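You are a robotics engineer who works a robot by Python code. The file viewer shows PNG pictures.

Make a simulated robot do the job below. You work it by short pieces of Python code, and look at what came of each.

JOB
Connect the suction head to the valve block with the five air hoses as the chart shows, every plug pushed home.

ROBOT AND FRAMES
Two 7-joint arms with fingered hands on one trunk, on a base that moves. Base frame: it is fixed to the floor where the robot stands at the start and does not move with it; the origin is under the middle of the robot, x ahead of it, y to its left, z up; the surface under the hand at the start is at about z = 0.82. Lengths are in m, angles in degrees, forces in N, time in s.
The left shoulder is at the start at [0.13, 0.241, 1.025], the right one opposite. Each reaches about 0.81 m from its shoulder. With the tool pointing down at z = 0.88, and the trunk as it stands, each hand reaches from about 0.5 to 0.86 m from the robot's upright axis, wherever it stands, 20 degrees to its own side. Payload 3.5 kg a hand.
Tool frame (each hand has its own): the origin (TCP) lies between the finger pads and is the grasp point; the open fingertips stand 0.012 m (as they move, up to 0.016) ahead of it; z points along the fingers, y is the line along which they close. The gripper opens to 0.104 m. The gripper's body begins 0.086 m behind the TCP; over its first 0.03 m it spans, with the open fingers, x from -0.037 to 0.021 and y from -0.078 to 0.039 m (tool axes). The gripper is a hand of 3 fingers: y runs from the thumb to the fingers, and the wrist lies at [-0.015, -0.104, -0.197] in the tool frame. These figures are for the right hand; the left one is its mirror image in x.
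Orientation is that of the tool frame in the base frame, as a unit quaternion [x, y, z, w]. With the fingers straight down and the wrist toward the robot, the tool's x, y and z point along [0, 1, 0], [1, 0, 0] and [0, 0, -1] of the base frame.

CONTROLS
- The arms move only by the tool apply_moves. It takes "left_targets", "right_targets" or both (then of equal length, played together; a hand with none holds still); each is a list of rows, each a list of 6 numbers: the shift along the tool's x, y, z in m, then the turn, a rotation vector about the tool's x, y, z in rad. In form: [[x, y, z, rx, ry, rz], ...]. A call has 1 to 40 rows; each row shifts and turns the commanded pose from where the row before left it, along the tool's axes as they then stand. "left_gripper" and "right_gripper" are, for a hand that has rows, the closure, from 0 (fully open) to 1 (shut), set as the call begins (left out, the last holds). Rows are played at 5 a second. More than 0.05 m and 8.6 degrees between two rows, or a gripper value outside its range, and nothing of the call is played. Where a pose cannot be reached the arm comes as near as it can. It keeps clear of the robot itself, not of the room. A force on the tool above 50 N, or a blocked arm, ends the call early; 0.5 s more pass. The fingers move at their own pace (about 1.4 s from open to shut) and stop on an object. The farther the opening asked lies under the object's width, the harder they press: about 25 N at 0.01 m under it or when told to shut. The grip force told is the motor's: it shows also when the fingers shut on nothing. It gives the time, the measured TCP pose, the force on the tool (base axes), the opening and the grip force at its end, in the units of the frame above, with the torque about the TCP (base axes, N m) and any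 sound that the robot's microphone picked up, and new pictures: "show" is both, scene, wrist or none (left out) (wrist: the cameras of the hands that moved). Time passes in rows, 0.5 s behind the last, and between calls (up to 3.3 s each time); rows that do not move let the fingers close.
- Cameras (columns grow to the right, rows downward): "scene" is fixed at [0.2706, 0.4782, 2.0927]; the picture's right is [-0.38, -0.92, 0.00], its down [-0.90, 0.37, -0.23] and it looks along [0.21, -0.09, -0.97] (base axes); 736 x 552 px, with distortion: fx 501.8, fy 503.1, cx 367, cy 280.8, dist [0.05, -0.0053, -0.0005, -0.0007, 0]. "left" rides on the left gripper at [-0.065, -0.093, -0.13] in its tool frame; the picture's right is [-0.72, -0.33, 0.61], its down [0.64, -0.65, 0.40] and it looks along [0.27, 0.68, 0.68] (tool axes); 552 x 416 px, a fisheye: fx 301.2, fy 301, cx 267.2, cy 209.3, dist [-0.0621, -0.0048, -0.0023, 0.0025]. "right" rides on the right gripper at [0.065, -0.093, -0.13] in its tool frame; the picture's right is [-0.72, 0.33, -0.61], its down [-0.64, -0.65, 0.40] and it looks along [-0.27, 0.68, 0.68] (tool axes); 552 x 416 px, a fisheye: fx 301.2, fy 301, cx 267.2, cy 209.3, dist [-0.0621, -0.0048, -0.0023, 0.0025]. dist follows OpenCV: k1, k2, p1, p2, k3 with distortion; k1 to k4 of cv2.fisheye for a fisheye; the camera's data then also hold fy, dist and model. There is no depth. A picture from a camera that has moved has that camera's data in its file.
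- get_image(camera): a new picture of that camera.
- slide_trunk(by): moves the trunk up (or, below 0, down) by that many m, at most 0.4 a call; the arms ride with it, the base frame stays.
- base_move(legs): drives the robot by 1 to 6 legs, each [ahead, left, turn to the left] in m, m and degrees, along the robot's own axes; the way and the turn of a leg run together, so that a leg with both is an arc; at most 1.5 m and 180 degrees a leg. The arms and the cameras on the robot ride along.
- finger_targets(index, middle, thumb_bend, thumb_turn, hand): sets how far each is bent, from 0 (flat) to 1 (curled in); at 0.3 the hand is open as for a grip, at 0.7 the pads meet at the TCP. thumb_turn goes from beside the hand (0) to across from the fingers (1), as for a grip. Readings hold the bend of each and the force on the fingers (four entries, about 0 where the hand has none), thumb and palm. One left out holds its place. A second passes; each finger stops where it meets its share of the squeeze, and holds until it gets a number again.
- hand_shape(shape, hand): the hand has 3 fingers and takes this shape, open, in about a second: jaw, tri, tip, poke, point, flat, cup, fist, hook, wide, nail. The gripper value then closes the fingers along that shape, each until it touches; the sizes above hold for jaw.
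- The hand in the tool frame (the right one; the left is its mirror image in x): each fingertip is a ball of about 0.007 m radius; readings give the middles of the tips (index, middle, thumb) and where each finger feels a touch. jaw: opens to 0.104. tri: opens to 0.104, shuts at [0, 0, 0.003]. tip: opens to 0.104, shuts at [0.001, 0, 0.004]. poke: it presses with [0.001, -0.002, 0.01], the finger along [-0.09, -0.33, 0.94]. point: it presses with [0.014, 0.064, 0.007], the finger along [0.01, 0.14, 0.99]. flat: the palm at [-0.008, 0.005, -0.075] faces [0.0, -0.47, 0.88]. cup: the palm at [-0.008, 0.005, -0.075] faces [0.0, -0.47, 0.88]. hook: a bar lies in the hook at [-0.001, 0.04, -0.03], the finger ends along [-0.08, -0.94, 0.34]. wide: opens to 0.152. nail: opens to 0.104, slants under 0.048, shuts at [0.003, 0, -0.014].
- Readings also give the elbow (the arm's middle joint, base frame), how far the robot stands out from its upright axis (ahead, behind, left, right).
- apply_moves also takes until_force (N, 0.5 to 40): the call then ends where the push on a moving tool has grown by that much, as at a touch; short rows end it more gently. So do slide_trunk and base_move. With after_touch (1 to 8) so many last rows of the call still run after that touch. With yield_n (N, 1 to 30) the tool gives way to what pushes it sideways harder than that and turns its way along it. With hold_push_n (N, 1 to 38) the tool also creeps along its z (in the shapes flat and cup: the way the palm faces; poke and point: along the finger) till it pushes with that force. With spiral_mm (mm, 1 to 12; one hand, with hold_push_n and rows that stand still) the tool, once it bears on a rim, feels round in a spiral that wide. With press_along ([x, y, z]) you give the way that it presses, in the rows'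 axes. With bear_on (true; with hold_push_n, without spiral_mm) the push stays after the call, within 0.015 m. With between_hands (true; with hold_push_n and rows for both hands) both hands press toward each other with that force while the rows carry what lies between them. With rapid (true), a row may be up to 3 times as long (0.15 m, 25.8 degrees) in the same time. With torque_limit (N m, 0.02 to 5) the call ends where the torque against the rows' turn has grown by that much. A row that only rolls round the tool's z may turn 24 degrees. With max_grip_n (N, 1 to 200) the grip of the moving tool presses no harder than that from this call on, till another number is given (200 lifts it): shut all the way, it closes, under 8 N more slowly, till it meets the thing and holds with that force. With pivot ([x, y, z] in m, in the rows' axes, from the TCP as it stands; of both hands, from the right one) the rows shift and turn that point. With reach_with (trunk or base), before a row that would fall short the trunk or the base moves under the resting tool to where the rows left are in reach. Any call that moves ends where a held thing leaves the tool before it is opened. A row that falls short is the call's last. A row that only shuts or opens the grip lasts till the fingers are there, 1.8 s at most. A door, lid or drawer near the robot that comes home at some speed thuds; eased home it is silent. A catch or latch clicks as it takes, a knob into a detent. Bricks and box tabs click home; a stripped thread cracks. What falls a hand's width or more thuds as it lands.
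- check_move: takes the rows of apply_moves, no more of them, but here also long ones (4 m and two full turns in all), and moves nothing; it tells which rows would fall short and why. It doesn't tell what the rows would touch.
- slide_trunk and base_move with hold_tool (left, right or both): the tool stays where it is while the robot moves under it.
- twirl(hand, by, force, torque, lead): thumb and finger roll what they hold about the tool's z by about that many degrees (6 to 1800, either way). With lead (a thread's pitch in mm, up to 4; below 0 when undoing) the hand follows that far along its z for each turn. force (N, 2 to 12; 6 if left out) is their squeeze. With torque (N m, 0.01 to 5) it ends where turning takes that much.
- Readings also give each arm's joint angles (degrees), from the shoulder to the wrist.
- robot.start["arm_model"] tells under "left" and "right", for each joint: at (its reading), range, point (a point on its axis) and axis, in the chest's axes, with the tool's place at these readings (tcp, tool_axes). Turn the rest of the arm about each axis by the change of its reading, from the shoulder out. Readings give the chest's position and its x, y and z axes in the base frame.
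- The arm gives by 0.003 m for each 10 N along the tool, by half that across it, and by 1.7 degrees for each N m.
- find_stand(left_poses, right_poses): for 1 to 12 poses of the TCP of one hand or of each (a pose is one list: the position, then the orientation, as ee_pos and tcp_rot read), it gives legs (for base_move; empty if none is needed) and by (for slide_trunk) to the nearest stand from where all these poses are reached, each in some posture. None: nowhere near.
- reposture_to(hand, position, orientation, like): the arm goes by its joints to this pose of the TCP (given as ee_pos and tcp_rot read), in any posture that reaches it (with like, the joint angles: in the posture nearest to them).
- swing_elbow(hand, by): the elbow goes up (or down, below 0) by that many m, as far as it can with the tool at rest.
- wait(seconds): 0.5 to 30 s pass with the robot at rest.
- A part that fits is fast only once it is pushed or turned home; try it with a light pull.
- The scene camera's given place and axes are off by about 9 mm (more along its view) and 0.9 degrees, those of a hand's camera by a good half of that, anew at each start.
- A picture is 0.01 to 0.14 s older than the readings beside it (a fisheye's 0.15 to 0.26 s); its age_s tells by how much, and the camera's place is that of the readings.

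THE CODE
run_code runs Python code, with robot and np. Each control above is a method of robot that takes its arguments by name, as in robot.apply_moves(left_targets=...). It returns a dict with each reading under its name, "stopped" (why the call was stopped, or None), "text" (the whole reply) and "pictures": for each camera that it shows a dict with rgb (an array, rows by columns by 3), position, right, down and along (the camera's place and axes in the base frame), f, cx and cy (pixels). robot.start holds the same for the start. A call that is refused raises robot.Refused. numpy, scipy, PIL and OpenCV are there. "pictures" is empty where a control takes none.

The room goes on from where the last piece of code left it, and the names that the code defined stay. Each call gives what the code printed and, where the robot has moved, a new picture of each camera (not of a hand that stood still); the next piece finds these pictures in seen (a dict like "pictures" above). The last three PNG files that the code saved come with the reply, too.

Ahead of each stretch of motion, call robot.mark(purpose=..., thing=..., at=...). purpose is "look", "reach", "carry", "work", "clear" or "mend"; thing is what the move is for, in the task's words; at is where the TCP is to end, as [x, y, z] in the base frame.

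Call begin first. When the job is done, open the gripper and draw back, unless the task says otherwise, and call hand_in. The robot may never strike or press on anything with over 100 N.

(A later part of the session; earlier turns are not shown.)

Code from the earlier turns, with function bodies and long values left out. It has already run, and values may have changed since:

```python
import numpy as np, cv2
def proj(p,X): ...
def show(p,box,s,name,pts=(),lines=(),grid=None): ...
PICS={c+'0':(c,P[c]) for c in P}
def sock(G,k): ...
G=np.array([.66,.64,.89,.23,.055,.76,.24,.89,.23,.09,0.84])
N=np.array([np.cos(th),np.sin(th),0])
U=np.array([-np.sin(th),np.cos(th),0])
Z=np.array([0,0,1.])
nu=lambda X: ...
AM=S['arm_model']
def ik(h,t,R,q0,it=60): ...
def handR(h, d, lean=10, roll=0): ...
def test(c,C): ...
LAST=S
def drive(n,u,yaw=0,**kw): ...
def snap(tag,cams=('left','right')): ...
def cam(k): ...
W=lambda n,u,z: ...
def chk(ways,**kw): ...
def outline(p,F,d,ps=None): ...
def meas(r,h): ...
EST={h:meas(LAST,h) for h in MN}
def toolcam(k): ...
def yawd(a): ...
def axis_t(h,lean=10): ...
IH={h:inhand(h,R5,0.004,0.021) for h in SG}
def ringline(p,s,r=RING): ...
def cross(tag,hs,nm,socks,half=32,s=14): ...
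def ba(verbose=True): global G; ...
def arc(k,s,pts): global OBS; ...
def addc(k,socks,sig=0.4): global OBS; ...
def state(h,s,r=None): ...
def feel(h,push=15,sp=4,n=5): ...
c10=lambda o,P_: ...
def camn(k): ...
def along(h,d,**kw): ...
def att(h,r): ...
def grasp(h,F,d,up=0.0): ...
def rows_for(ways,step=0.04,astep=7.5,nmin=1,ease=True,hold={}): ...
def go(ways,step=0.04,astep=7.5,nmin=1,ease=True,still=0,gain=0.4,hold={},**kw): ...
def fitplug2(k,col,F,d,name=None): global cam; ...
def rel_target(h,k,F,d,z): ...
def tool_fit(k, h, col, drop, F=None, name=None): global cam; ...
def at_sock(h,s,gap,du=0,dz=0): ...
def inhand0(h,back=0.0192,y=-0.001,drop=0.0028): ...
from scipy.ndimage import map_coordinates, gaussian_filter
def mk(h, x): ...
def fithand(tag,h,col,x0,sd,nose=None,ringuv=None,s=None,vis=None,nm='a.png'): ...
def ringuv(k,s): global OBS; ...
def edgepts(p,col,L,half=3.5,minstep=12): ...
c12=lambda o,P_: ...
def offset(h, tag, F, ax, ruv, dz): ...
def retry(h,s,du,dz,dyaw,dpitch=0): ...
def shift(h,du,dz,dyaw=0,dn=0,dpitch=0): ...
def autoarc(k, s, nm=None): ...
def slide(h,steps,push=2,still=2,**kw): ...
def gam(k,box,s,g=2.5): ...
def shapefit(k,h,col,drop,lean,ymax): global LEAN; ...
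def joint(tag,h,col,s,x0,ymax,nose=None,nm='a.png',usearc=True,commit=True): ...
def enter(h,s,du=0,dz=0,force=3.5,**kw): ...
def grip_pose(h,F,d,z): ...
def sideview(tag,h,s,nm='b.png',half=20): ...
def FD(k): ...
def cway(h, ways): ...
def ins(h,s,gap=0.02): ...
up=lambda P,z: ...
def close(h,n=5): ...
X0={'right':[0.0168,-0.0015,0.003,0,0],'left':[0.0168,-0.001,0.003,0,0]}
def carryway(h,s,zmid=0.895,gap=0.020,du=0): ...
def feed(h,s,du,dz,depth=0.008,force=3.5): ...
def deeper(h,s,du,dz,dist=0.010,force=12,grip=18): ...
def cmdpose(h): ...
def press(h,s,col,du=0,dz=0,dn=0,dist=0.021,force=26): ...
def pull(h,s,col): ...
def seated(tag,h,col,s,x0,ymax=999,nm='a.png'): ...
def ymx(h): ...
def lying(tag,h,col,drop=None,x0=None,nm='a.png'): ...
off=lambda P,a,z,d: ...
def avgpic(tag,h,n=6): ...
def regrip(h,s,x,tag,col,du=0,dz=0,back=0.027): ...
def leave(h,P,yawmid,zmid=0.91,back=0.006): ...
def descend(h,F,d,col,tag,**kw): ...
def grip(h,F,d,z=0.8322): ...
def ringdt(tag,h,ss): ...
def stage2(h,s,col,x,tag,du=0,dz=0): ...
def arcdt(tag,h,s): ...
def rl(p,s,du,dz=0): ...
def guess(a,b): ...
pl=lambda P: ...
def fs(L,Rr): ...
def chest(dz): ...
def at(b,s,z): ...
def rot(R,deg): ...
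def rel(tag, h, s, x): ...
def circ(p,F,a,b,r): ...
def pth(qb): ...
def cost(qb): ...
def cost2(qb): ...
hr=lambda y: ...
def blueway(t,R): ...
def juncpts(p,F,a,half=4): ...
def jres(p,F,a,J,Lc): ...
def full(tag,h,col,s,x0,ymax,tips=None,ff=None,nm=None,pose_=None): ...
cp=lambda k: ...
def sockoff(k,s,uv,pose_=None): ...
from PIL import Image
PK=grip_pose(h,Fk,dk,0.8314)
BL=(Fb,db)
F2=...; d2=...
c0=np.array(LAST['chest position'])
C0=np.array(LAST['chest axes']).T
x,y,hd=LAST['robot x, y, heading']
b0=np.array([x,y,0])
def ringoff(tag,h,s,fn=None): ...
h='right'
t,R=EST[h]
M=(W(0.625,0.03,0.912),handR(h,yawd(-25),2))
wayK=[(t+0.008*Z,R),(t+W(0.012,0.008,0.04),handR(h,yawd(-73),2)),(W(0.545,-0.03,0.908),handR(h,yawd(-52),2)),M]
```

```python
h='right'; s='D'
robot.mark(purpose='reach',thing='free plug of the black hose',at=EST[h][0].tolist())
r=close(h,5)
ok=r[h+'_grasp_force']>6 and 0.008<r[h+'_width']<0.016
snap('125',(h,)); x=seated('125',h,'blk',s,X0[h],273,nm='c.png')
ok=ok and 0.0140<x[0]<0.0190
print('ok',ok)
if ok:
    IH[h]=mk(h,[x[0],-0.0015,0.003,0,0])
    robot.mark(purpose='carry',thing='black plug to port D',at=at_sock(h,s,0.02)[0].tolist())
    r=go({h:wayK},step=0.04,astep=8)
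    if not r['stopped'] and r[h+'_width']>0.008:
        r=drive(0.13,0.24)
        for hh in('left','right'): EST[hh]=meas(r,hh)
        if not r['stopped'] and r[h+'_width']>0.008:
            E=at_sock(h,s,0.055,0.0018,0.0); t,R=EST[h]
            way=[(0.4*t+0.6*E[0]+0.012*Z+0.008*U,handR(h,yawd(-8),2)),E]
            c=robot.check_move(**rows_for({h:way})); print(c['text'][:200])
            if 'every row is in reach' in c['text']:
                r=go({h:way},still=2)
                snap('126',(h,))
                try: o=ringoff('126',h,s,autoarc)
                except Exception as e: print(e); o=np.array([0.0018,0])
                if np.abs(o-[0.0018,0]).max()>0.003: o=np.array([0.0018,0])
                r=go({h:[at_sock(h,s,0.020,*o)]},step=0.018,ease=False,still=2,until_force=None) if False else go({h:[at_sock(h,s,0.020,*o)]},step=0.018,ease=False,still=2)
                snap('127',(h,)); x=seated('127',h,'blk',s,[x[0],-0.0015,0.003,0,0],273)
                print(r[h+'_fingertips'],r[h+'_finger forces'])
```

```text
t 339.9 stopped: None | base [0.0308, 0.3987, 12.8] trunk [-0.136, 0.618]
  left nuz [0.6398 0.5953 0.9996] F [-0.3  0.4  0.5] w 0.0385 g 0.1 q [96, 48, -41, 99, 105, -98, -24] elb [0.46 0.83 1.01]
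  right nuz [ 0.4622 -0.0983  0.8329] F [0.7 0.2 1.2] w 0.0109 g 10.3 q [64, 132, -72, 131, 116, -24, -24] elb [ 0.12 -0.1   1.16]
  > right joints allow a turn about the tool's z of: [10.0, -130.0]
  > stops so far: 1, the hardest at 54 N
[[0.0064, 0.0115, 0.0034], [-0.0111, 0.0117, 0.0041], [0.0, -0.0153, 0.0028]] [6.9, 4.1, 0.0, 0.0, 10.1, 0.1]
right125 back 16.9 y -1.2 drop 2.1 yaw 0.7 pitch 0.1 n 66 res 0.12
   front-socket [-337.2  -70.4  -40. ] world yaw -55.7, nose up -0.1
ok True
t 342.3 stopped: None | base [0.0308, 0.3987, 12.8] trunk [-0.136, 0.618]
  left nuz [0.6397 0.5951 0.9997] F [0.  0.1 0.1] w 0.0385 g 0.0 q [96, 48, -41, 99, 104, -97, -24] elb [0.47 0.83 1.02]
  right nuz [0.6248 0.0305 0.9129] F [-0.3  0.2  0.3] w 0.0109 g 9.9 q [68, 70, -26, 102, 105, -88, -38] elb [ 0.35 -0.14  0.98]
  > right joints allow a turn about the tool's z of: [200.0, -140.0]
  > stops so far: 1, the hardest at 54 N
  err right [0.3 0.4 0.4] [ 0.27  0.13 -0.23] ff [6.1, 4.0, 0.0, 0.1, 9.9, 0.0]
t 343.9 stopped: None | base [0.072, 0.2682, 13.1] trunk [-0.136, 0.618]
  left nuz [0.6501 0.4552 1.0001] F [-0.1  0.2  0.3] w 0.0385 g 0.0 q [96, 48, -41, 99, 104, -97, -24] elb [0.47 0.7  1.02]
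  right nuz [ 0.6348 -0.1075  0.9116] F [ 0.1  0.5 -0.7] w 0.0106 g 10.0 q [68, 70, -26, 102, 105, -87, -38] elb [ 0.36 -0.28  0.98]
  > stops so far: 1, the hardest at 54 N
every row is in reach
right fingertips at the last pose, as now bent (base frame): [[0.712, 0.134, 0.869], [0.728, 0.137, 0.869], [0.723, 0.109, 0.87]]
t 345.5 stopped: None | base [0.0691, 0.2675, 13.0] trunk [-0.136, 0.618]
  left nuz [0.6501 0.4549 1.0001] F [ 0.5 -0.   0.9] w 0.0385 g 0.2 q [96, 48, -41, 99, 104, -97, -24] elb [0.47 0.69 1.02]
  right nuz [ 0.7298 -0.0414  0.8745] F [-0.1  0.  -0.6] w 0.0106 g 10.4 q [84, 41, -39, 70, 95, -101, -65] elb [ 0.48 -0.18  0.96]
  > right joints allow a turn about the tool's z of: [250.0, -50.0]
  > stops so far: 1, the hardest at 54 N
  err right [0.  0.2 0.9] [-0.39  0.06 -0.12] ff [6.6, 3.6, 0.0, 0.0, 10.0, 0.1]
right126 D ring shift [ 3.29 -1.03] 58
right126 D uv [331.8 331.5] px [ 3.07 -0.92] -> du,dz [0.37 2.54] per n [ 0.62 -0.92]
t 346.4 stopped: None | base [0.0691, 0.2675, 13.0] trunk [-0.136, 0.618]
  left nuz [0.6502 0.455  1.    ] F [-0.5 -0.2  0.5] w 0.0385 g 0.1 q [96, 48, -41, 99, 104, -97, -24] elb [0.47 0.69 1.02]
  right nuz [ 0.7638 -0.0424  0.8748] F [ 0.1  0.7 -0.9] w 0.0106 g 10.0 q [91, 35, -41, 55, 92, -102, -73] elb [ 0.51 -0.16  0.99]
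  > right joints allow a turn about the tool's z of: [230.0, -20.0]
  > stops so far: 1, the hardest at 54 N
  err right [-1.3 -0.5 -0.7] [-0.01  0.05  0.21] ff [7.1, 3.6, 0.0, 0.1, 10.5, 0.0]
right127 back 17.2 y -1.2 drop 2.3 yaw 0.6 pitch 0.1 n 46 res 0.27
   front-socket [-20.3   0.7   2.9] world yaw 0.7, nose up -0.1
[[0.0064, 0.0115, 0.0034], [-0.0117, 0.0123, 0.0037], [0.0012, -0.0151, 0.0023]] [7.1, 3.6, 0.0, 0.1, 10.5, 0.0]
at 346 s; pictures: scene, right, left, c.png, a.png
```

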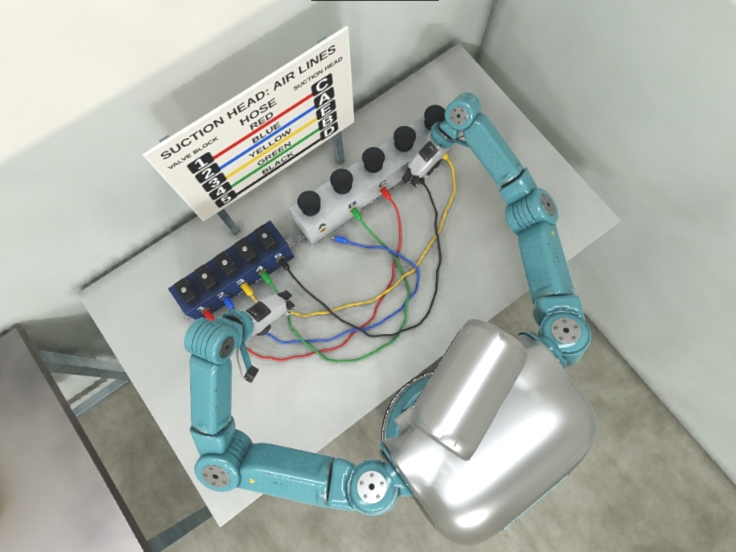

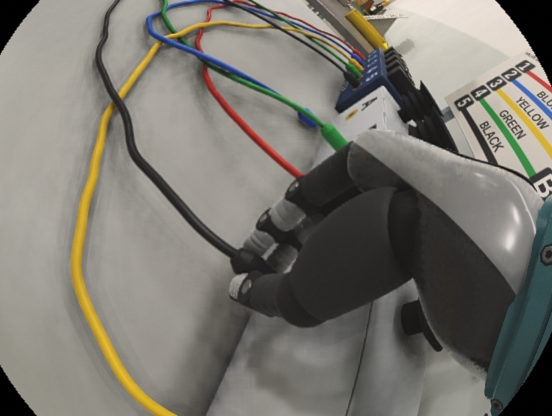

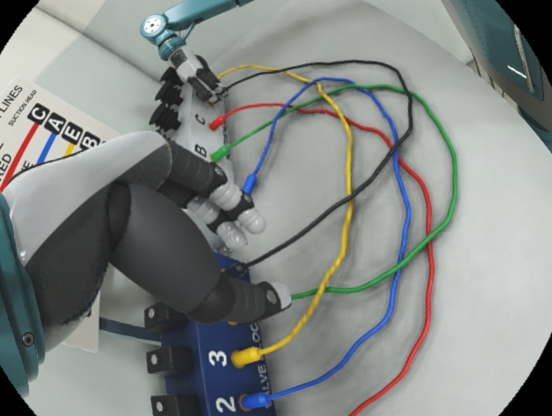

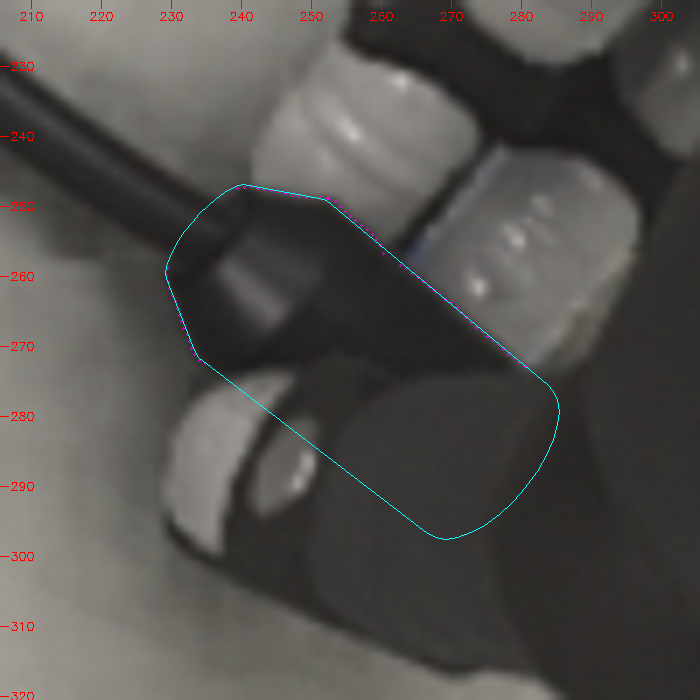

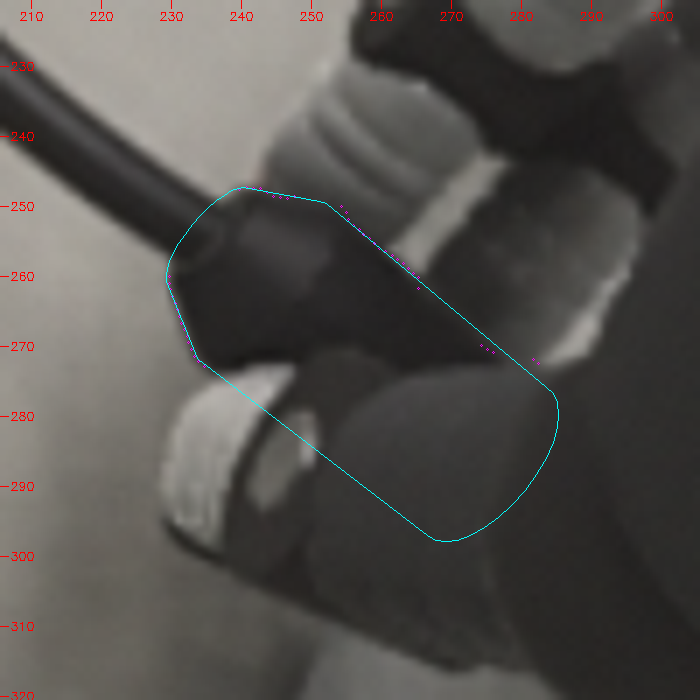

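```python
k='right126'; p=PICS[k][1]
uv=autoarc(k,'D','a.png')
Image.fromarray(p['rgb']).resize((1104,832)).save('b.png')
sockoff(k,'D',uv); print(nu(cp(k)[0]))
try: sockoff(k,'D',ringuv(k,'D'))
except Exception as e: print(e)
for kk in('right126','right127'):
    try: sockoff(kk,'A',ringuv(kk,'A'))
    except Exception as e: print(e)
r=snap('128',('left','right'))
pl_=cam('left128'); a=proj(pl_,sock(G,'D')).astype(int)
t,R=EST['right']; F,ax=mk('right',x)
show(pl_,(a[0]-30,a[1]-30,a[0]+40,a[1]+50),12,'c.png',[proj(pl_,t+R@(F+0.015*ax))],[ringline(pl_,'D'),ringline(pl_,'C'),outline(pl_,t+R@F,R@ax)],grid=10)
```

```text
right126 D ring shift [ 3.29 -1.03] 58
right126 D px [ 3.29 -1.03] [(-1, [-0.17, 3.63]), (0, [0.45, 2.7]), (1, [1.06, 1.77])]
[ 0.7308 -0.0406  0.8727]
right126 D [ 3.7 -1. ]
right126 D px [ 3.68 -1.  ] [(-1, [-0.24, 3.99]), (0, [0.38, 3.06]), (1, [0.99, 2.13])]
right126 A [ 4.4 -4.4]
right126 A px [ 4.41 -4.39] [(-1, [2.85, 8.29]), (0, [5.53, 7.36]), (1, [8.22, 6.43])]
right127 A [ 0.2 -0.3]
right127 A px [ 0.23 -0.34] [(-1, [-2.84, 1.56]), (0, [0.78, 0.31]), (1, [4.39, -0.93])]
at 346 s; pictures: a.png, b.png, c.png
```

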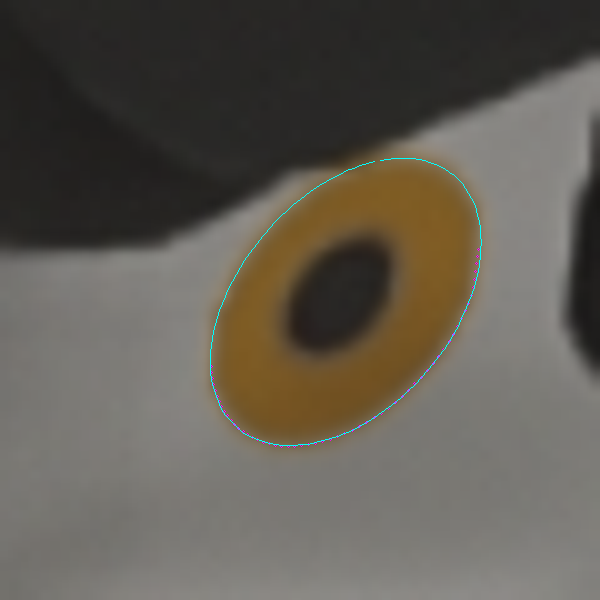

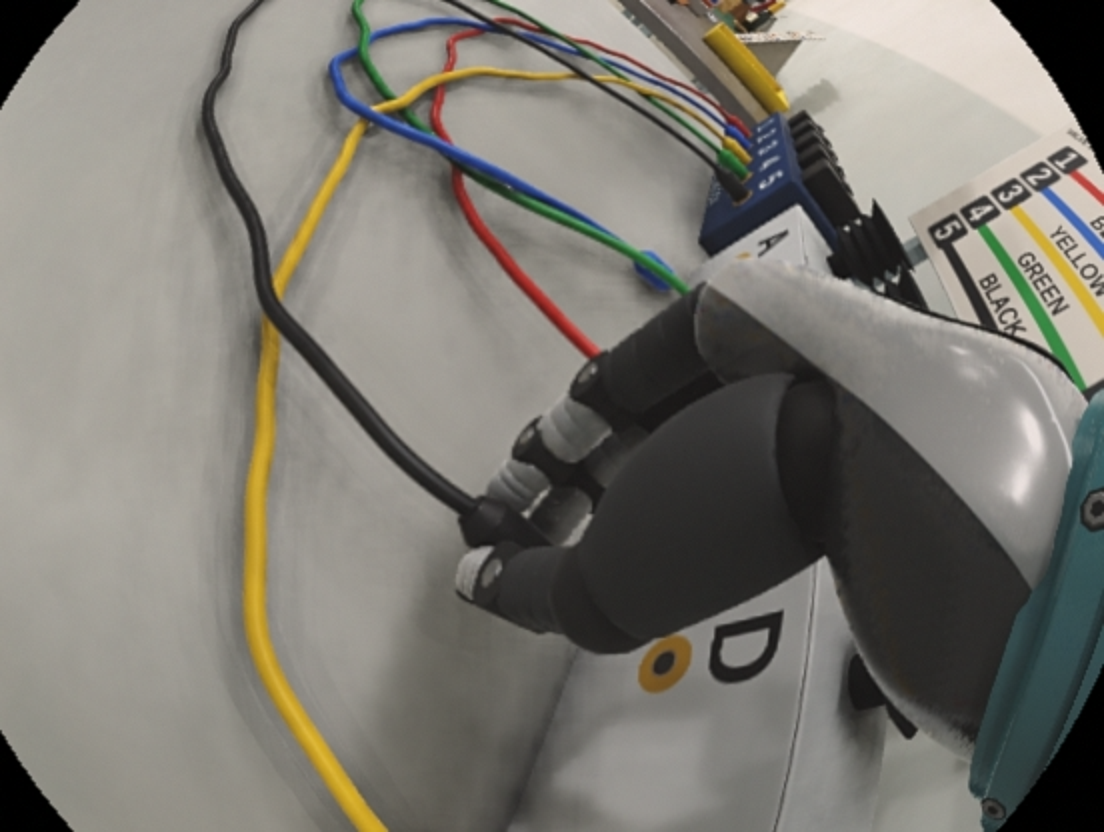

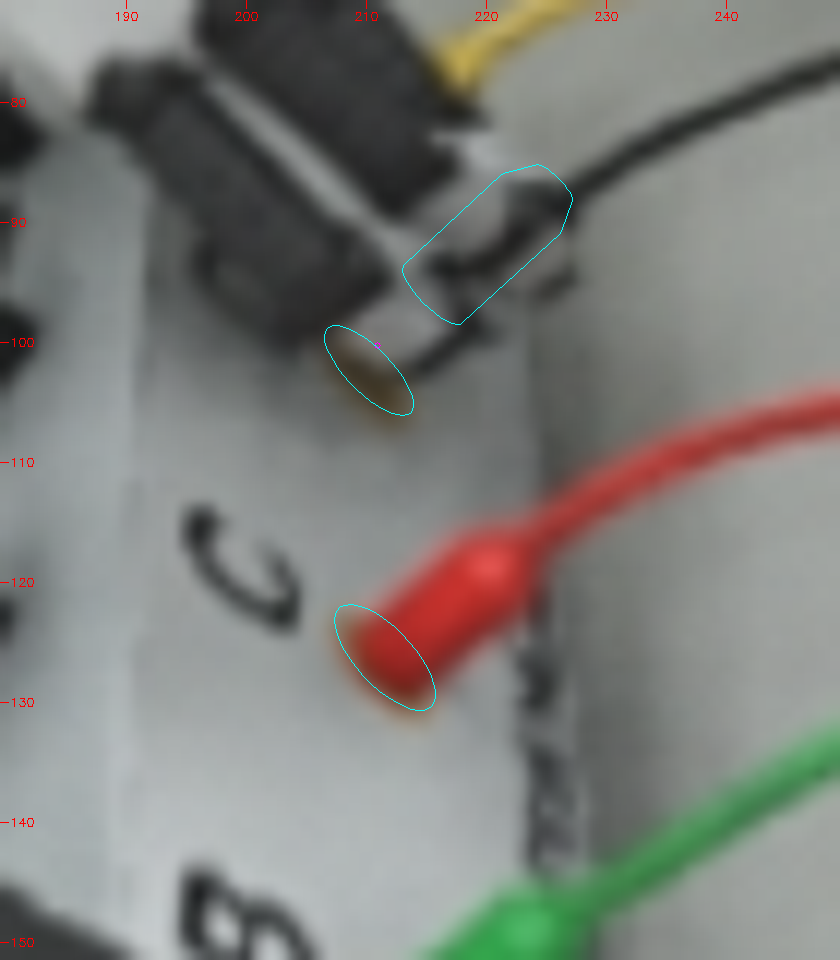

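```python
L=[]
for k,(c,p) in PICS.items():
    if c!='right': continue
    try: t,R=cp(k)
    except Exception as e: continue
    v=nu(t); yw=np.degrees(np.arctan2(-R[:,0]@U,-R[:,0]@N))
    if v[0]>0.69 and -0.16<v[1]<0.26 and abs(yw)<12 and v[2]>0.86: L.append(k); print(k,v.round(4),round(yw,1))
def hl(p,n,z,u0,u1): return proj(p,np.array([W(n,u,z) for u in np.linspace(u0,u1,30)]))
for k,nm in(('right126','a.png'),('right128','b.png')):
    p=cam(k); q=dict(p); q['rgb']=(255*(p['rgb']/255.)**0.7).astype(np.uint8)
    show(q,(190,260,450,416),5,nm,lines=[hl(p,0.802,0.822,-0.17,-0.02),hl(p,0.802,0.925,-0.17,-0.06)],grid=20)
print(G)
```

```text
right6 [0.7573 0.0529 0.8717] -0.1
right7 [0.7624 0.0516 0.872 ] -0.2
right8 [0.7627 0.0519 0.8718] -0.2
right9 [0.7628 0.0519 0.8717] -0.2
right10 [0.7633 0.0533 0.8742] -0.1
right11 [0.763  0.0531 0.8745] -0.1
right12 [0.763  0.0528 0.8723] -0.0
right17 [0.7581 0.0513 0.8721] -0.0
right18 [0.7641 0.0541 0.8723] -0.4
right19 [0.7645 0.0516 0.8711] 4.0
right20 [0.7626 0.0518 0.8723] 1.8
right21 [0.7638 0.0531 0.8726] 2.0
right22 [0.7669 0.0565 0.8744] 1.9
right23 [0.7681 0.0575 0.875 ] 1.9
right24 [0.7874 0.054  0.8762] 5.9
right25 [0.7635 0.0548 0.8939] 5.2
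right30 [0.7651 0.0502 0.8732] -3.5
right31 [0.7682 0.0506 0.8721] 3.6
right32 [0.772  0.0514 0.873 ] -0.1
right33 [0.7697 0.0519 0.8753] -0.0
right34 [0.7705 0.0518 0.8734] -5.0
right35 [0.7706 0.0538 0.8718] -6.3
right39 [0.7655 0.0522 0.8724] 0.2
right40 [0.7676 0.0505 0.8715] 0.1
right41 [0.7736 0.0528 0.8726] 0.1
right42 [0.7759 0.0539 0.8714] 0.1
right43 [0.7782 0.0546 0.8724] 0.6
right44 [0.7872 0.0521 0.8738] 1.2
right45 [0.7793 0.0558 0.8707] -0.7
right46 [0.7786 0.0536 0.8712] 1.5
right47 [0.7775 0.0529 0.872 ] 0.4
right48 [0.7775 0.0529 0.872 ] 0.4
right51 [0.7664 0.1472 0.8706] -0.3
right52 [0.7743 0.1497 0.8731] 0.2
right53 [0.7793 0.1484 0.8734] 0.5
right54 [0.7744 0.1457 0.8732] -0.5
right55 [0.7766 0.1487 0.8714] 0.1
right56 [0.7794 0.1475 0.8719] 0.5
right57 [0.7689 0.1464 0.8711] -0.8
right58 [0.7775 0.1478 0.8714] -0.1
right78 [ 0.7266 -0.1367  0.8785] -0.4
right79 [ 0.7667 -0.1352  0.8719] -5.2
right80 [ 0.7764 -0.1329  0.874 ] -3.5
right81 [ 0.7822 -0.1339  0.8728] -3.1
right81r [ 0.7678 -0.1347  0.8712] -0.3
right82 [ 0.7723 -0.1368  0.8731] -0.3
right83 [ 0.7205 -0.1374  1.1775] -0.4
right88 [ 0.7578 -0.1367  0.904 ] 0.2
right95 [ 0.7597 -0.136   0.9034] 0.3
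right108 [0.7669 0.2413 0.8729] -0.2
right109 [0.7715 0.2426 0.8725] -0.2
right126 [ 0.7308 -0.0406  0.8727] -0.1
right127 [ 0.7641 -0.0438  0.8742] 0.2
right128 [ 0.7641 -0.0438  0.8742] 0.2
[0.6737 0.6478 0.8697 0.2268 0.055  0.7705 0.2289 0.8697 0.2263 0.0945 0.8219]
at 346 s; pictures: a.png, b.png
```

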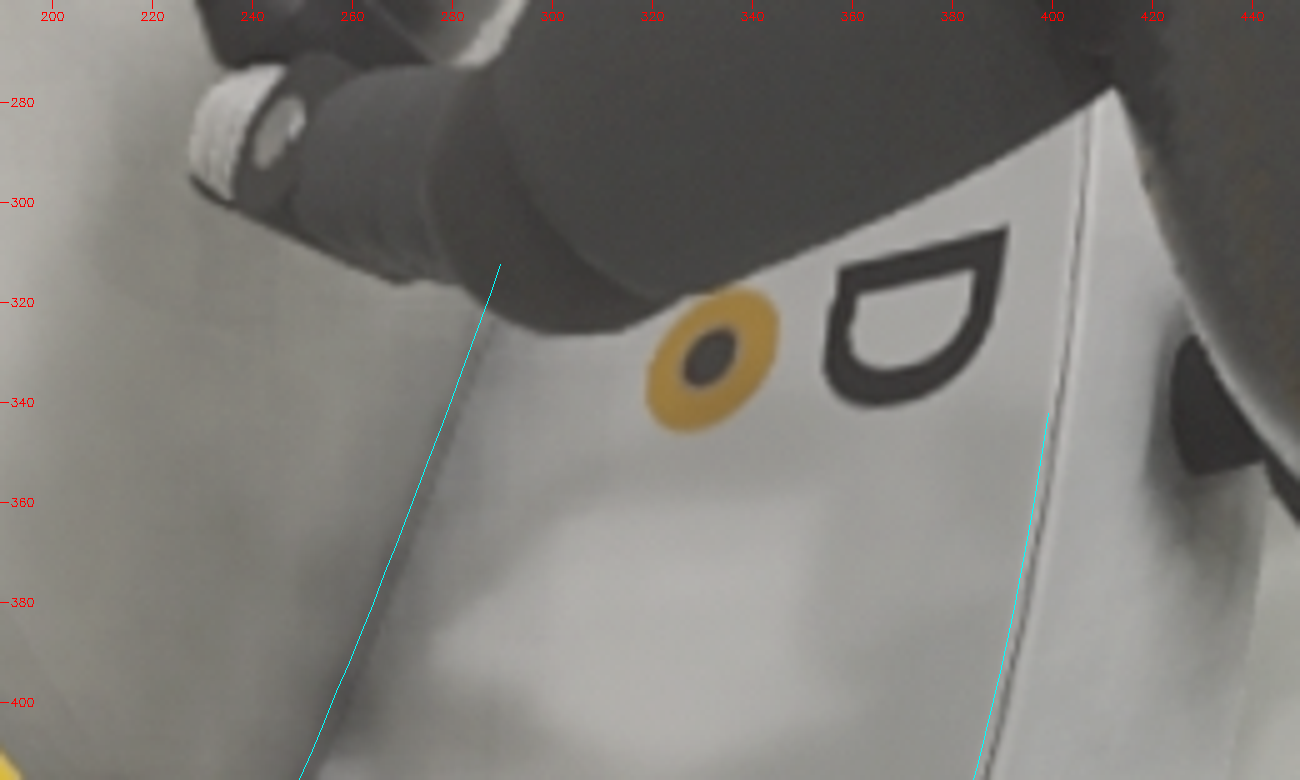

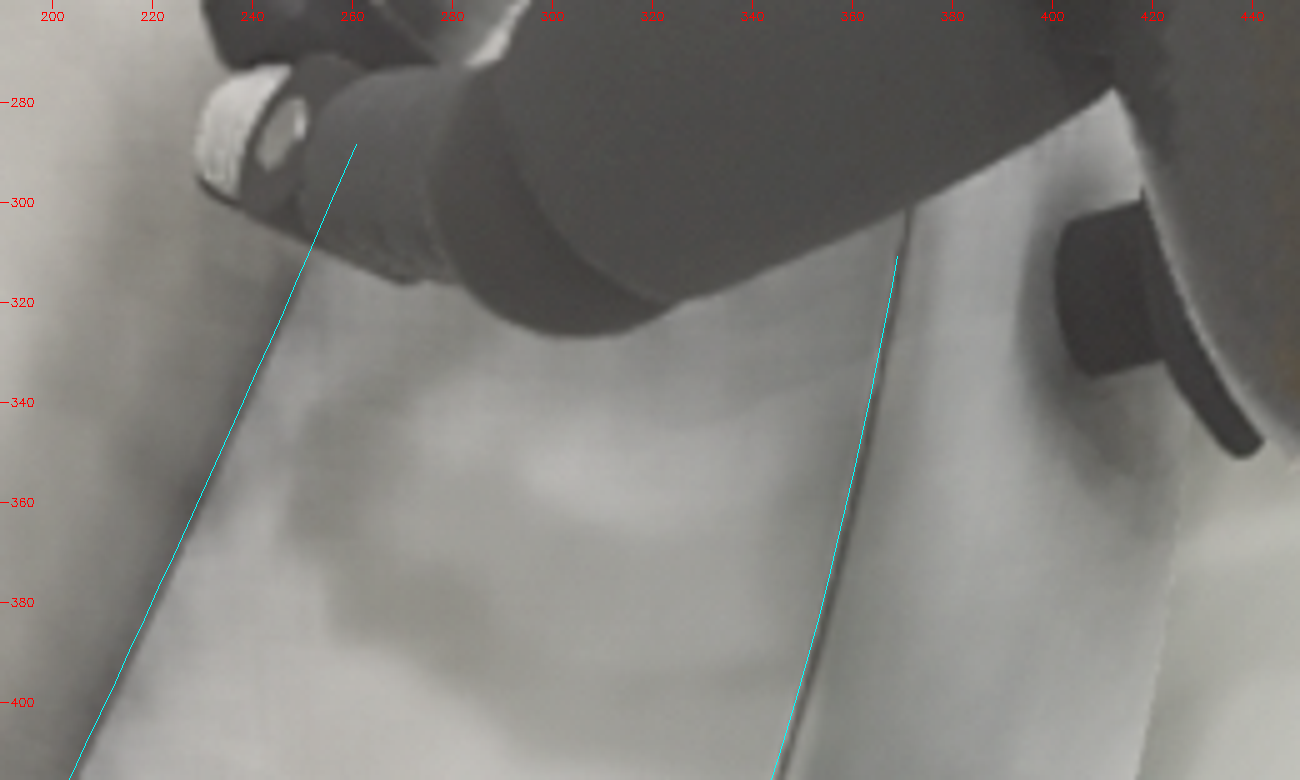

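```python
def edgeoff(k,pose_=None):
    p=toolcam(k); t,R=pose_ or cp(k); g=gaussian_filter(p['rgb'].astype(float).mean(-1),0.6); out=[]
    u0=t@U
    for z,kind,(ya,yb) in((0.925,'dark',(325,405)),(0.822,'step',(325,405))):
        X=np.array([W(0.802,u,z) for u in np.linspace(u0-0.16,u0-0.01,150)]); L=proj(p,(X-t)@R); m=(L[:,1]>ya)&(L[:,1]<yb); L=L[m]; X=X[m]
        T=np.gradient(L,axis=0); Nn=np.c_[T[:,1],-T[:,0]]; Nn/=np.linalg.norm(Nn,axis=1)[:,None]; Nn*=np.sign(Nn[:,:1])
        ts=np.arange(-9,9.01,0.1); v=np.mean([map_coordinates(g,[q[1]+ts*n[1],q[0]+ts*n[0]],order=3,mode='nearest') for q,n in zip(L,Nn)],0)
        s=np.gradient(np.gradient(v)) if kind=='dark' else np.gradient(v)
        s=gaussian_filter(s,3); i=np.argmax(s[10:-10])+10
        J=[np.mean(((proj(p,(X+0.001*w-t)@R)-L)*Nn).sum(1)) for w in(N,Z)]
        out.append((ts[i],*J))
    return np.array(out)
for k in ['right6','right7','right12','right17','right18','right39','right40','right41','right47','right51','right52','right55','right58','right78','right79','right81r','right82','right126','right127','right128']:
    try: o=edgeoff(k); print(k,nu(cp(k)[0]).round(4),'top %.1f bot %.1f'%(o[0,0],o[1,0]),'J',o[:,1:].round(2).tolist(),'dn,dz',np.linalg.solve(o[:,1:],o[:,0]).round(1))
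    except Exception as e: print(k,e)
```

```text
right6 [0.7573 0.0529 0.8717] top 2.1 bot 2.8 J [[0.84, 1.79], [1.15, 0.9]] dn,dz [2.4 0. ]
right7 [0.7624 0.0516 0.872 ] top -1.7 bot -0.0 J [[0.9, 1.84], [1.19, 0.89]] dn,dz [ 1.1 -1.5]
right12 [0.763  0.0528 0.8723] top -0.4 bot 0.3 J [[0.92, 1.85], [1.19, 0.89]] dn,dz [ 0.7 -0.5]
right17 [0.7581 0.0513 0.8721] top -1.0 bot -0.3 J [[1.08, 1.8], [1.22, 0.81]] dn,dz [ 0.2 -0.7]
right18 [0.7641 0.0541 0.8723] top 1.1 bot 1.9 J [[1.07, 1.86], [1.24, 0.83]] dn,dz [ 1.9 -0.5]
right39 [0.7655 0.0522 0.8724] top 2.8 bot 4.8 J [[1.29, 1.85], [1.29, 0.76]] dn,dz [ 4.8 -1.8]
right40 [0.7676 0.0505 0.8715] top 0.6 bot 1.8 J [[1.32, 1.88], [1.31, 0.75]] dn,dz [ 2.  -1.1]
right41 [0.7736 0.0528 0.8726] top 0.5 bot 0.4 J [[1.44, 1.91], [1.35, 0.73]] dn,dz [0.3 0.1]
right47 [0.7775 0.0529 0.872 ] top 1.0 bot 1.1 J [[1.53, 1.94], [1.38, 0.71]] dn,dz [ 0.9 -0.2]
right51 [0.7664 0.1472 0.8706] top 2.1 bot 3.5 J [[1.3, 1.88], [1.3, 0.76]] dn,dz [ 3.4 -1.2]
right52 [0.7743 0.1497 0.8731] top 1.4 bot 1.1 J [[1.48, 1.9], [1.35, 0.72]] dn,dz [0.7 0.2]
right55 [0.7766 0.1487 0.8714] top -1.2 bot -0.4 J [[1.5, 1.94], [1.38, 0.72]] dn,dz [ 0.1 -0.7]
right58 [0.7775 0.1478 0.8714] top 0.2 bot 1.4 J [[1.52, 1.96], [1.38, 0.72]] dn,dz [ 1.6 -1.1]
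right78 [ 0.7266 -0.1367  0.8785] top -2.3 bot 0.1 J [[0.82, 1.51], [1.03, 0.81]] dn,dz [ 2.3 -2.8]
right79 [ 0.7667 -0.1352  0.8719] top -0.9 bot 0.9 J [[1.24, 1.86], [1.27, 0.78]] dn,dz [ 1.7 -1.6]
right81r [ 0.7678 -0.1347  0.8712] top -4.8 bot -3.1 J [[1.3, 1.88], [1.3, 0.76]] dn,dz [-1.5 -1.5]
right82 [ 0.7723 -0.1368  0.8731] top -4.7 bot -2.2 J [[1.39, 1.89], [1.33, 0.74]] dn,dz [-0.5 -2.1]
right126 [ 0.7308 -0.0406  0.8727] top 2.1 bot 3.3 J [[0.83, 1.57], [1.06, 0.83]] dn,dz [ 3.5 -0.5]
right127 [ 0.7641 -0.0438  0.8742] top 1.3 bot 1.5 J [[1.28, 1.81], [1.27, 0.75]] dn,dz [ 1.3 -0.2]
right128 [ 0.7641 -0.0438  0.8742] top 1.3 bot 1.5 J [[1.28, 1.81], [1.27, 0.75]] dn,dz [ 1.3 -0.2]
at 346 s; pictures: none, as the robot has not moved
```

```python
h='right'; s='D'
IH[h]=mk(h,x)
r=feed(h,s,0.0018,0.0003)
snap('129',(h,)); x1=seated('129',h,'blk',s,x,273)
t,R=meas(LAST,h); print('gap',-(t+R@mk(h,x1)[0]-sock(G,s))@N)
```

```text
t 348.7 stopped: stopped in row 9 (right hand): the force on the tool changed by as much as was asked; the commanded pose now lies on the row's line, as far along as the tool got | base [0.0691, 0.2675, 13.0] trunk [-0.136, 0.618]
  left nuz [0.6501 0.455  1.    ] F [ 0.3 -0.2  0.1] w 0.0385 g 0.0 q [96, 48, -41, 99, 104, -97, -24] elb [0.47 0.69 1.02]
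  right nuz [ 0.7754 -0.0426  0.873 ] F [-0.9  0.3  0.8] w 0.0117 g 10.0 q [92, 33, -42, 51, 90, -102, -75] elb [ 0.51 -0.15  0.99]
  > right joints allow a turn about the tool's z of: [220.0, -20.0]
  > stops so far: 1, the hardest at 54 N
  > stopped in row 9 (right hand): the force on the tool changed by as much as was asked; the commanded pose now lies on the row's line, as far along as the tool got
  est right [ 0.7748 -0.0421  0.8726]
   right front - socket (mm) [-10.3   1.1   0.6] F [-0.9  0.3  0.8] M [ 0.01 -0.03  0.  ] tips [[0.0064, 0.0115, 0.0034], [-0.0117, 0.0123, 0.0037], [0.0005, -0.0154, 0.0028]] [6.5, 3.7, 0.0, 0.0, 10.4, 0.0]
right129 back 16.9 y -1.8 drop 1.5 yaw 0.6 pitch 0.6 n 48 res 0.29
   front-socket [-10.5   0.6   1.3] world yaw 0.1, nose up -0.5
gap 0.01052982736768341
at 349 s; pictures: scene, right, a.png
```

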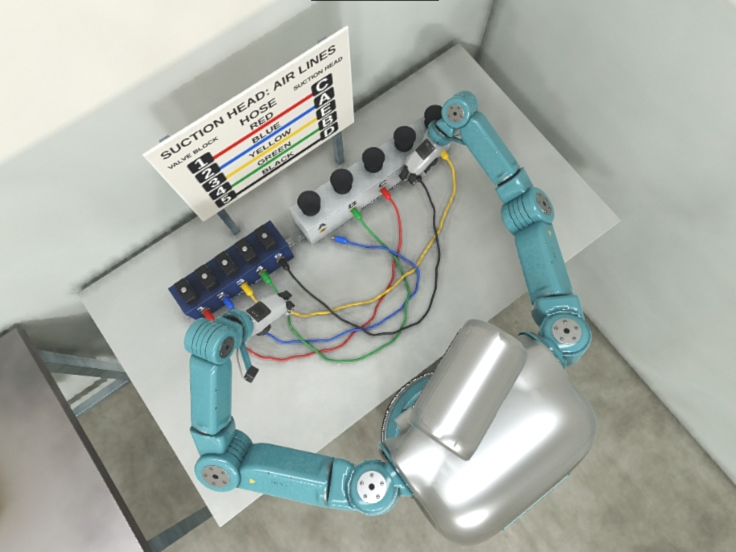

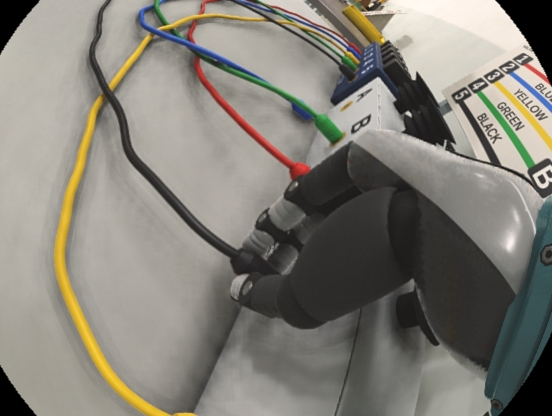

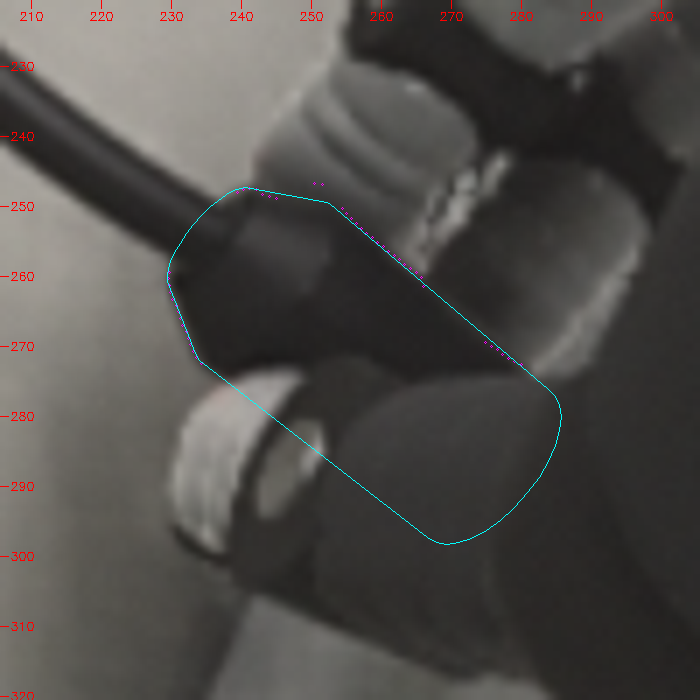

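```python
h='right'; s='D'
x2=stage2(h,s,'blk',[x1[0],-0.0013,0.0025,0,0],'130')
print(LAST[h+'_fingertips'],LAST[h+'_finger forces'])
```

```text
t 351.1 stopped: stopped in row 7 (right hand): the force on the tool changed by as much as was asked; the commanded pose now lies on the row's line, as far along as the tool got | base [0.0692, 0.2675, 13.0] trunk [-0.136, 0.618]
  left nuz [0.6496 0.4551 1.0003] F [-0.8 -0.6 -0.4] w 0.0385 g 0.1 q [96, 48, -41, 99, 104, -97, -24] elb [0.47 0.69 1.02]
  right nuz [ 0.7791 -0.0422  0.8733] F [-7.4 -0.   1.2] w 0.0104 g 18.1 q [94, 31, -42, 46, 90, -102, -77] elb [ 0.52 -0.14  1.  ]
  > right joints allow a turn about the tool's z of: [220.0, -10.0]
  > stops so far: 1, the hardest at 54 N
  > stopped in row 7 (right hand): the force on the tool changed by as much as was asked; the commanded pose now lies on the row's line, as far along as the tool got
  est right [ 0.7796 -0.0417  0.8733]
   right front - socket (mm) [-5.5  1.6  1.2] F [-7.4 -0.   1.2] M [-0.01 -0.02 -0.01] tips [[0.0064, 0.0115, 0.0034], [-0.0101, 0.0117, 0.004], [0.0004, -0.0138, 0.0025]] [11.4, 6.5, 0.0, 0.0, 17.8, 0.0]
right130 back 16.0 y -0.7 drop 2.0 yaw 0.9 pitch -0.1 n 41 res 0.26
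   front-socket [-6.6  2.3  1.5] world yaw 0.7, nose up -0.4
gap 0.006596708463541656
t 352.2 stopped: None | base [0.0691, 0.2675, 13.0] trunk [-0.136, 0.618]
  left nuz [0.6501 0.455  1.0001] F [-0.4  0.3 -0.1] w 0.0385 g 0.0 q [96, 48, -41, 99, 104, -97, -24] elb [0.47 0.69 1.01]
  right nuz [ 0.7657 -0.0413  0.8726] F [ 0.  -0.4  0. ] w 0.0225 g 0.1 q [90, 35, -40, 56, 91, -101, -72] elb [ 0.51 -0.15  0.98]
  > right joints allow a turn about the tool's z of: [230.0, -30.0]
  > stops so far: 1, the hardest at 54 N
  err right [-2.8  0.1 -0.4] [-0.12 -0.81 -0.13] ff [0.0, 0.0, 0.0, 0.0, 0.1, 0.1]
right130r back 27.3 y -1.2 drop 2.9 yaw -0.1 pitch 0.1 n 39 res 0.18
   front-socket [-7.4  1.9  0.7] world yaw -0.2, nose up 0.2
[[0.006, 0.0203, 0.0042], [-0.0123, 0.0187, 0.0041], [0.0009, -0.0207, 0.0028]] [0.0, 0.0, 0.0, 0.0, 0.1, 0.1]
at 352 s; pictures: scene, right, b.png, a.png
```

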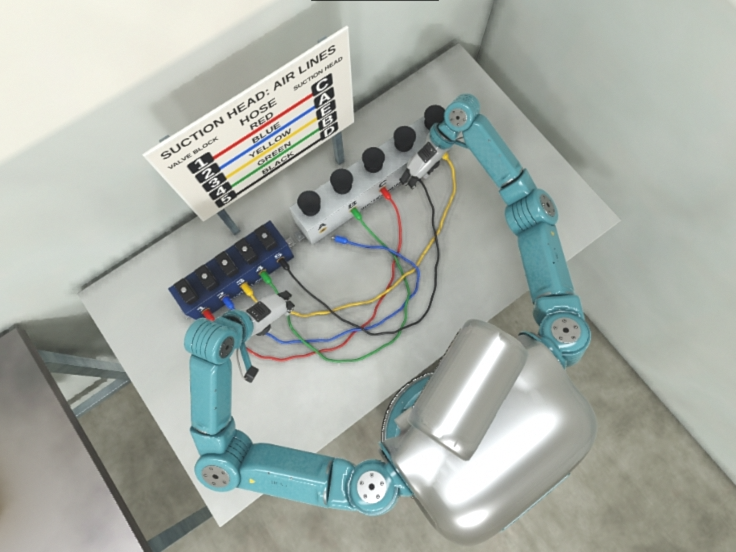

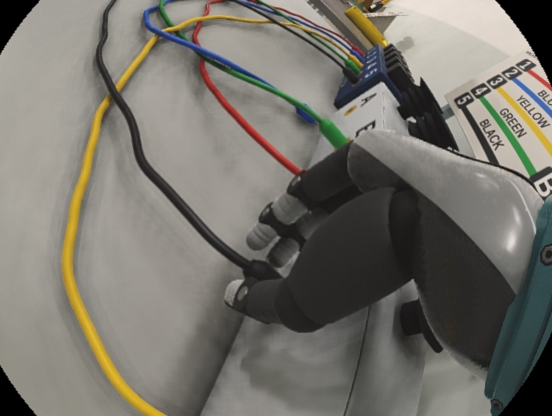

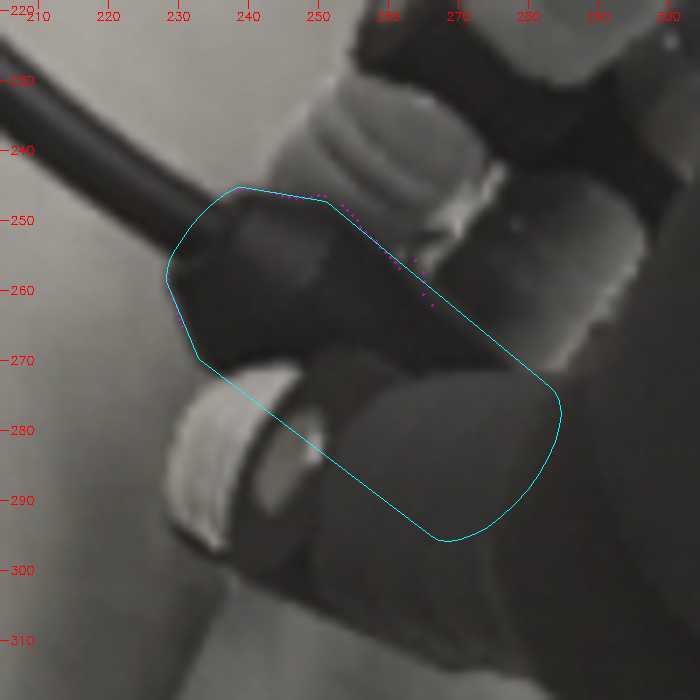

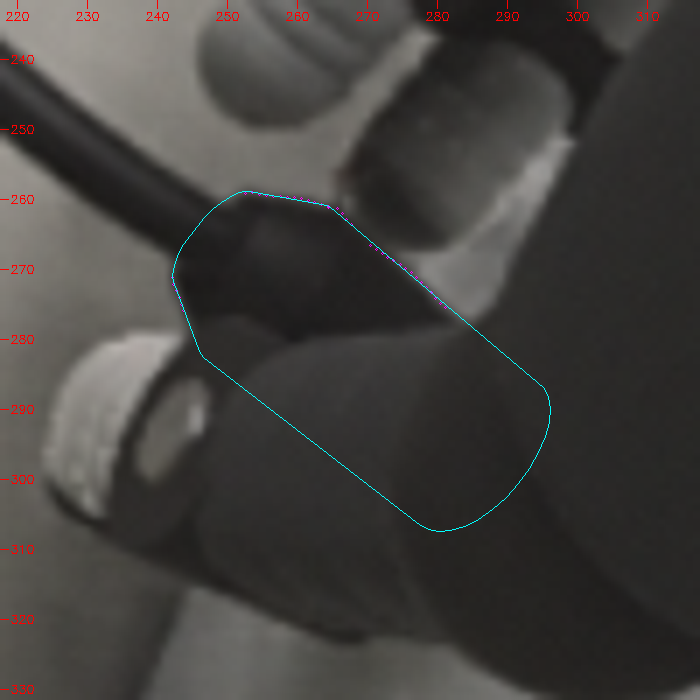

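```python
h='right'; s='D'
t,R=EST[h]; cway(h,[(t+0.033*N,R)])
r=press(h,s,'blk',du=-0.0001,dz=0,dn=0.0015,dist=0.031,force=34)
snap('131',(h,)); x3=seated('131',h,'blk',s,[0.0255,-0.001,0.003,0,0],276)
```

```text
right every row is in reach
right fingertips at the last pose, as now bent (base frame): [[0.778, 0.157, 0.868], [0.795, 0.16, 0.869], [0.792, 0.118, 0.87]]
t 353.4 stopped: None | base [0.0691, 0.2675, 13.0] trunk [-0.136, 0.618]
  left nuz [0.6501 0.4549 1.0001] F [0.  0.  0.3] w 0.0385 g 0.1 q [96, 48, -41, 99, 104, -97, -24] elb [0.47 0.69 1.02]
  right nuz [ 0.767  -0.0421  0.8724] F [-1.4  0.5 -0.4] w 0.0106 g 17.3 q [90, 35, -40, 55, 91, -101, -73] elb [ 0.51 -0.15  0.98]
  > right joints allow a turn about the tool's z of: [230.0, -20.0]
  > stops so far: 1, the hardest at 54 N
  err right [-1.7 -1.  -0.9] [-0.17 -0.44 -0.09] ff [6.7, 6.1, 0.0, 0.0, 12.9, 0.1]
t 355.7 stopped: stopped in row 9 (right hand): the force on the tool changed by as much as was asked; the commanded pose now lies on the row's line, as far along as the tool got | base [0.0694, 0.2676, 13.0] trunk [-0.136, 0.618]
  left nuz [0.6493 0.4555 1.0003] F [-0.3 -0.2 -1. ] w 0.0385 g 0.1 q [96, 48, -41, 99, 104, -97, -24] elb [0.47 0.69 1.02]
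  right nuz [ 0.7751 -0.0423  0.8734] F [-13.5  -1.    3. ] w 0.0059 g 25.2 q [93, 32, -41, 48, 89, -102, -76] elb [ 0.52 -0.14  1.  ]
  > right joints allow a turn about the tool's z of: [220.0, -10.0]
  > heard: snap
  > stops so far: 1, the hardest at 54 N
  > stopped in row 9 (right hand): the force on the tool changed by as much as was asked; the commanded pose now lies on the row's line, as far along as the tool got
  est right [ 0.7747 -0.0424  0.8731]
   right front - socket (mm) [-10.4   1.1   1.1] F [-13.5  -1.    3. ] M [-0.03  0.02  0.02] tips [[0.0058, 0.0067, 0.004], [-0.012, 0.0109, 0.0041], [0.0039, -0.0126, 0.0022]] [16.5, 9.6, 0.1, 0.1, 23.9, 0.0]
right131 back 30.1 y 1.3 drop 2.5 yaw 4.4 pitch -2.0 n 21 res 0.26
   front-socket [2.4 5.9 1.9] world yaw 4.7, nose up 1.8
at 356 s; pictures: scene, right, a.png
```

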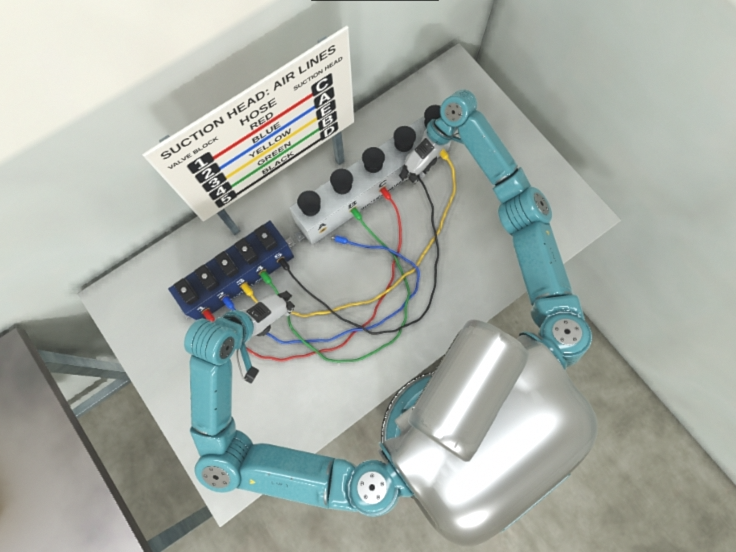

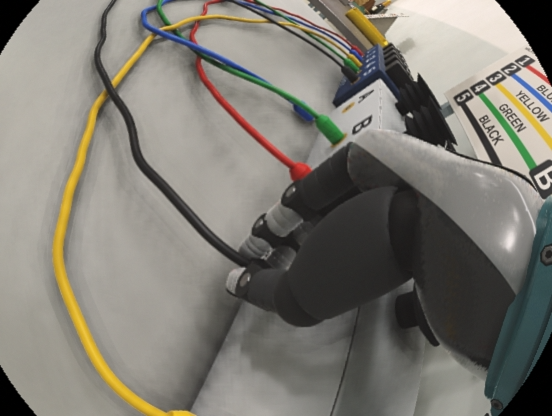

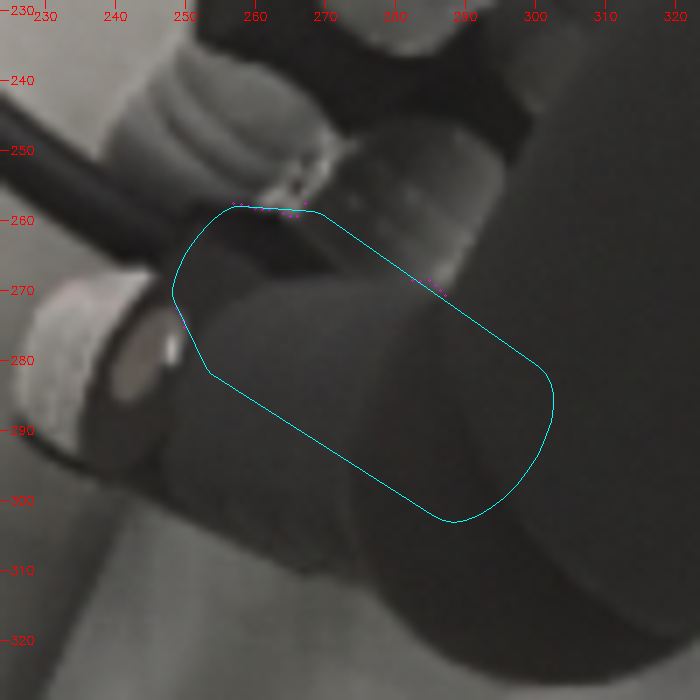

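```python
h='right'; s='D'
r=pull(h,s,'blk')
snap('132',(h,)); x4=seated('132',h,'blk',s,[0.028,-0.001,0.003,0,0],276)
```

```text
t 357.1 stopped: None | base [0.0691, 0.2676, 13.0] trunk [-0.136, 0.618]
  left nuz [0.6507 0.4558 0.9996] F [-0.5 -0.1 -0.2] w 0.0385 g 0.1 q [96, 48, -41, 99, 104, -97, -24] elb [0.47 0.69 1.02]
  right nuz [ 0.7712 -0.0405  0.8741] F [7.4 0.6 0.7] w 0.0046 g 24.8 q [90, 34, -40, 54, 90, -101, -73] elb [ 0.51 -0.15  0.98]
  > right joints allow a turn about the tool's z of: [230.0, -20.0]
  > stops so far: 1, the hardest at 54 N
  err right [ 2.3  1.5 -0.1] [ 0.2  -1.22 -0.79] ff [4.6, 10.1, 0.0, 0.0, 17.9, 0.0]
   right front - socket (mm) [-14.3   1.6   1.2] F [7.4 0.6 0.7] M [-0.03 -0.    0.  ] tips [[0.007, 0.0044, 0.0028], [-0.0134, 0.01, 0.0047], [0.0002, -0.0126, 0.0017]] [4.6, 10.1, 0.0, 0.0, 17.9, 0.0]
right132 back 29.3 y -1.0 drop 3.0 yaw 0.1 pitch 0.1 n 21 res 0.2
   front-socket [-2.1  1.7  0.5] world yaw 0.2, nose up 0.2
at 357 s; pictures: scene, right, a.png
```

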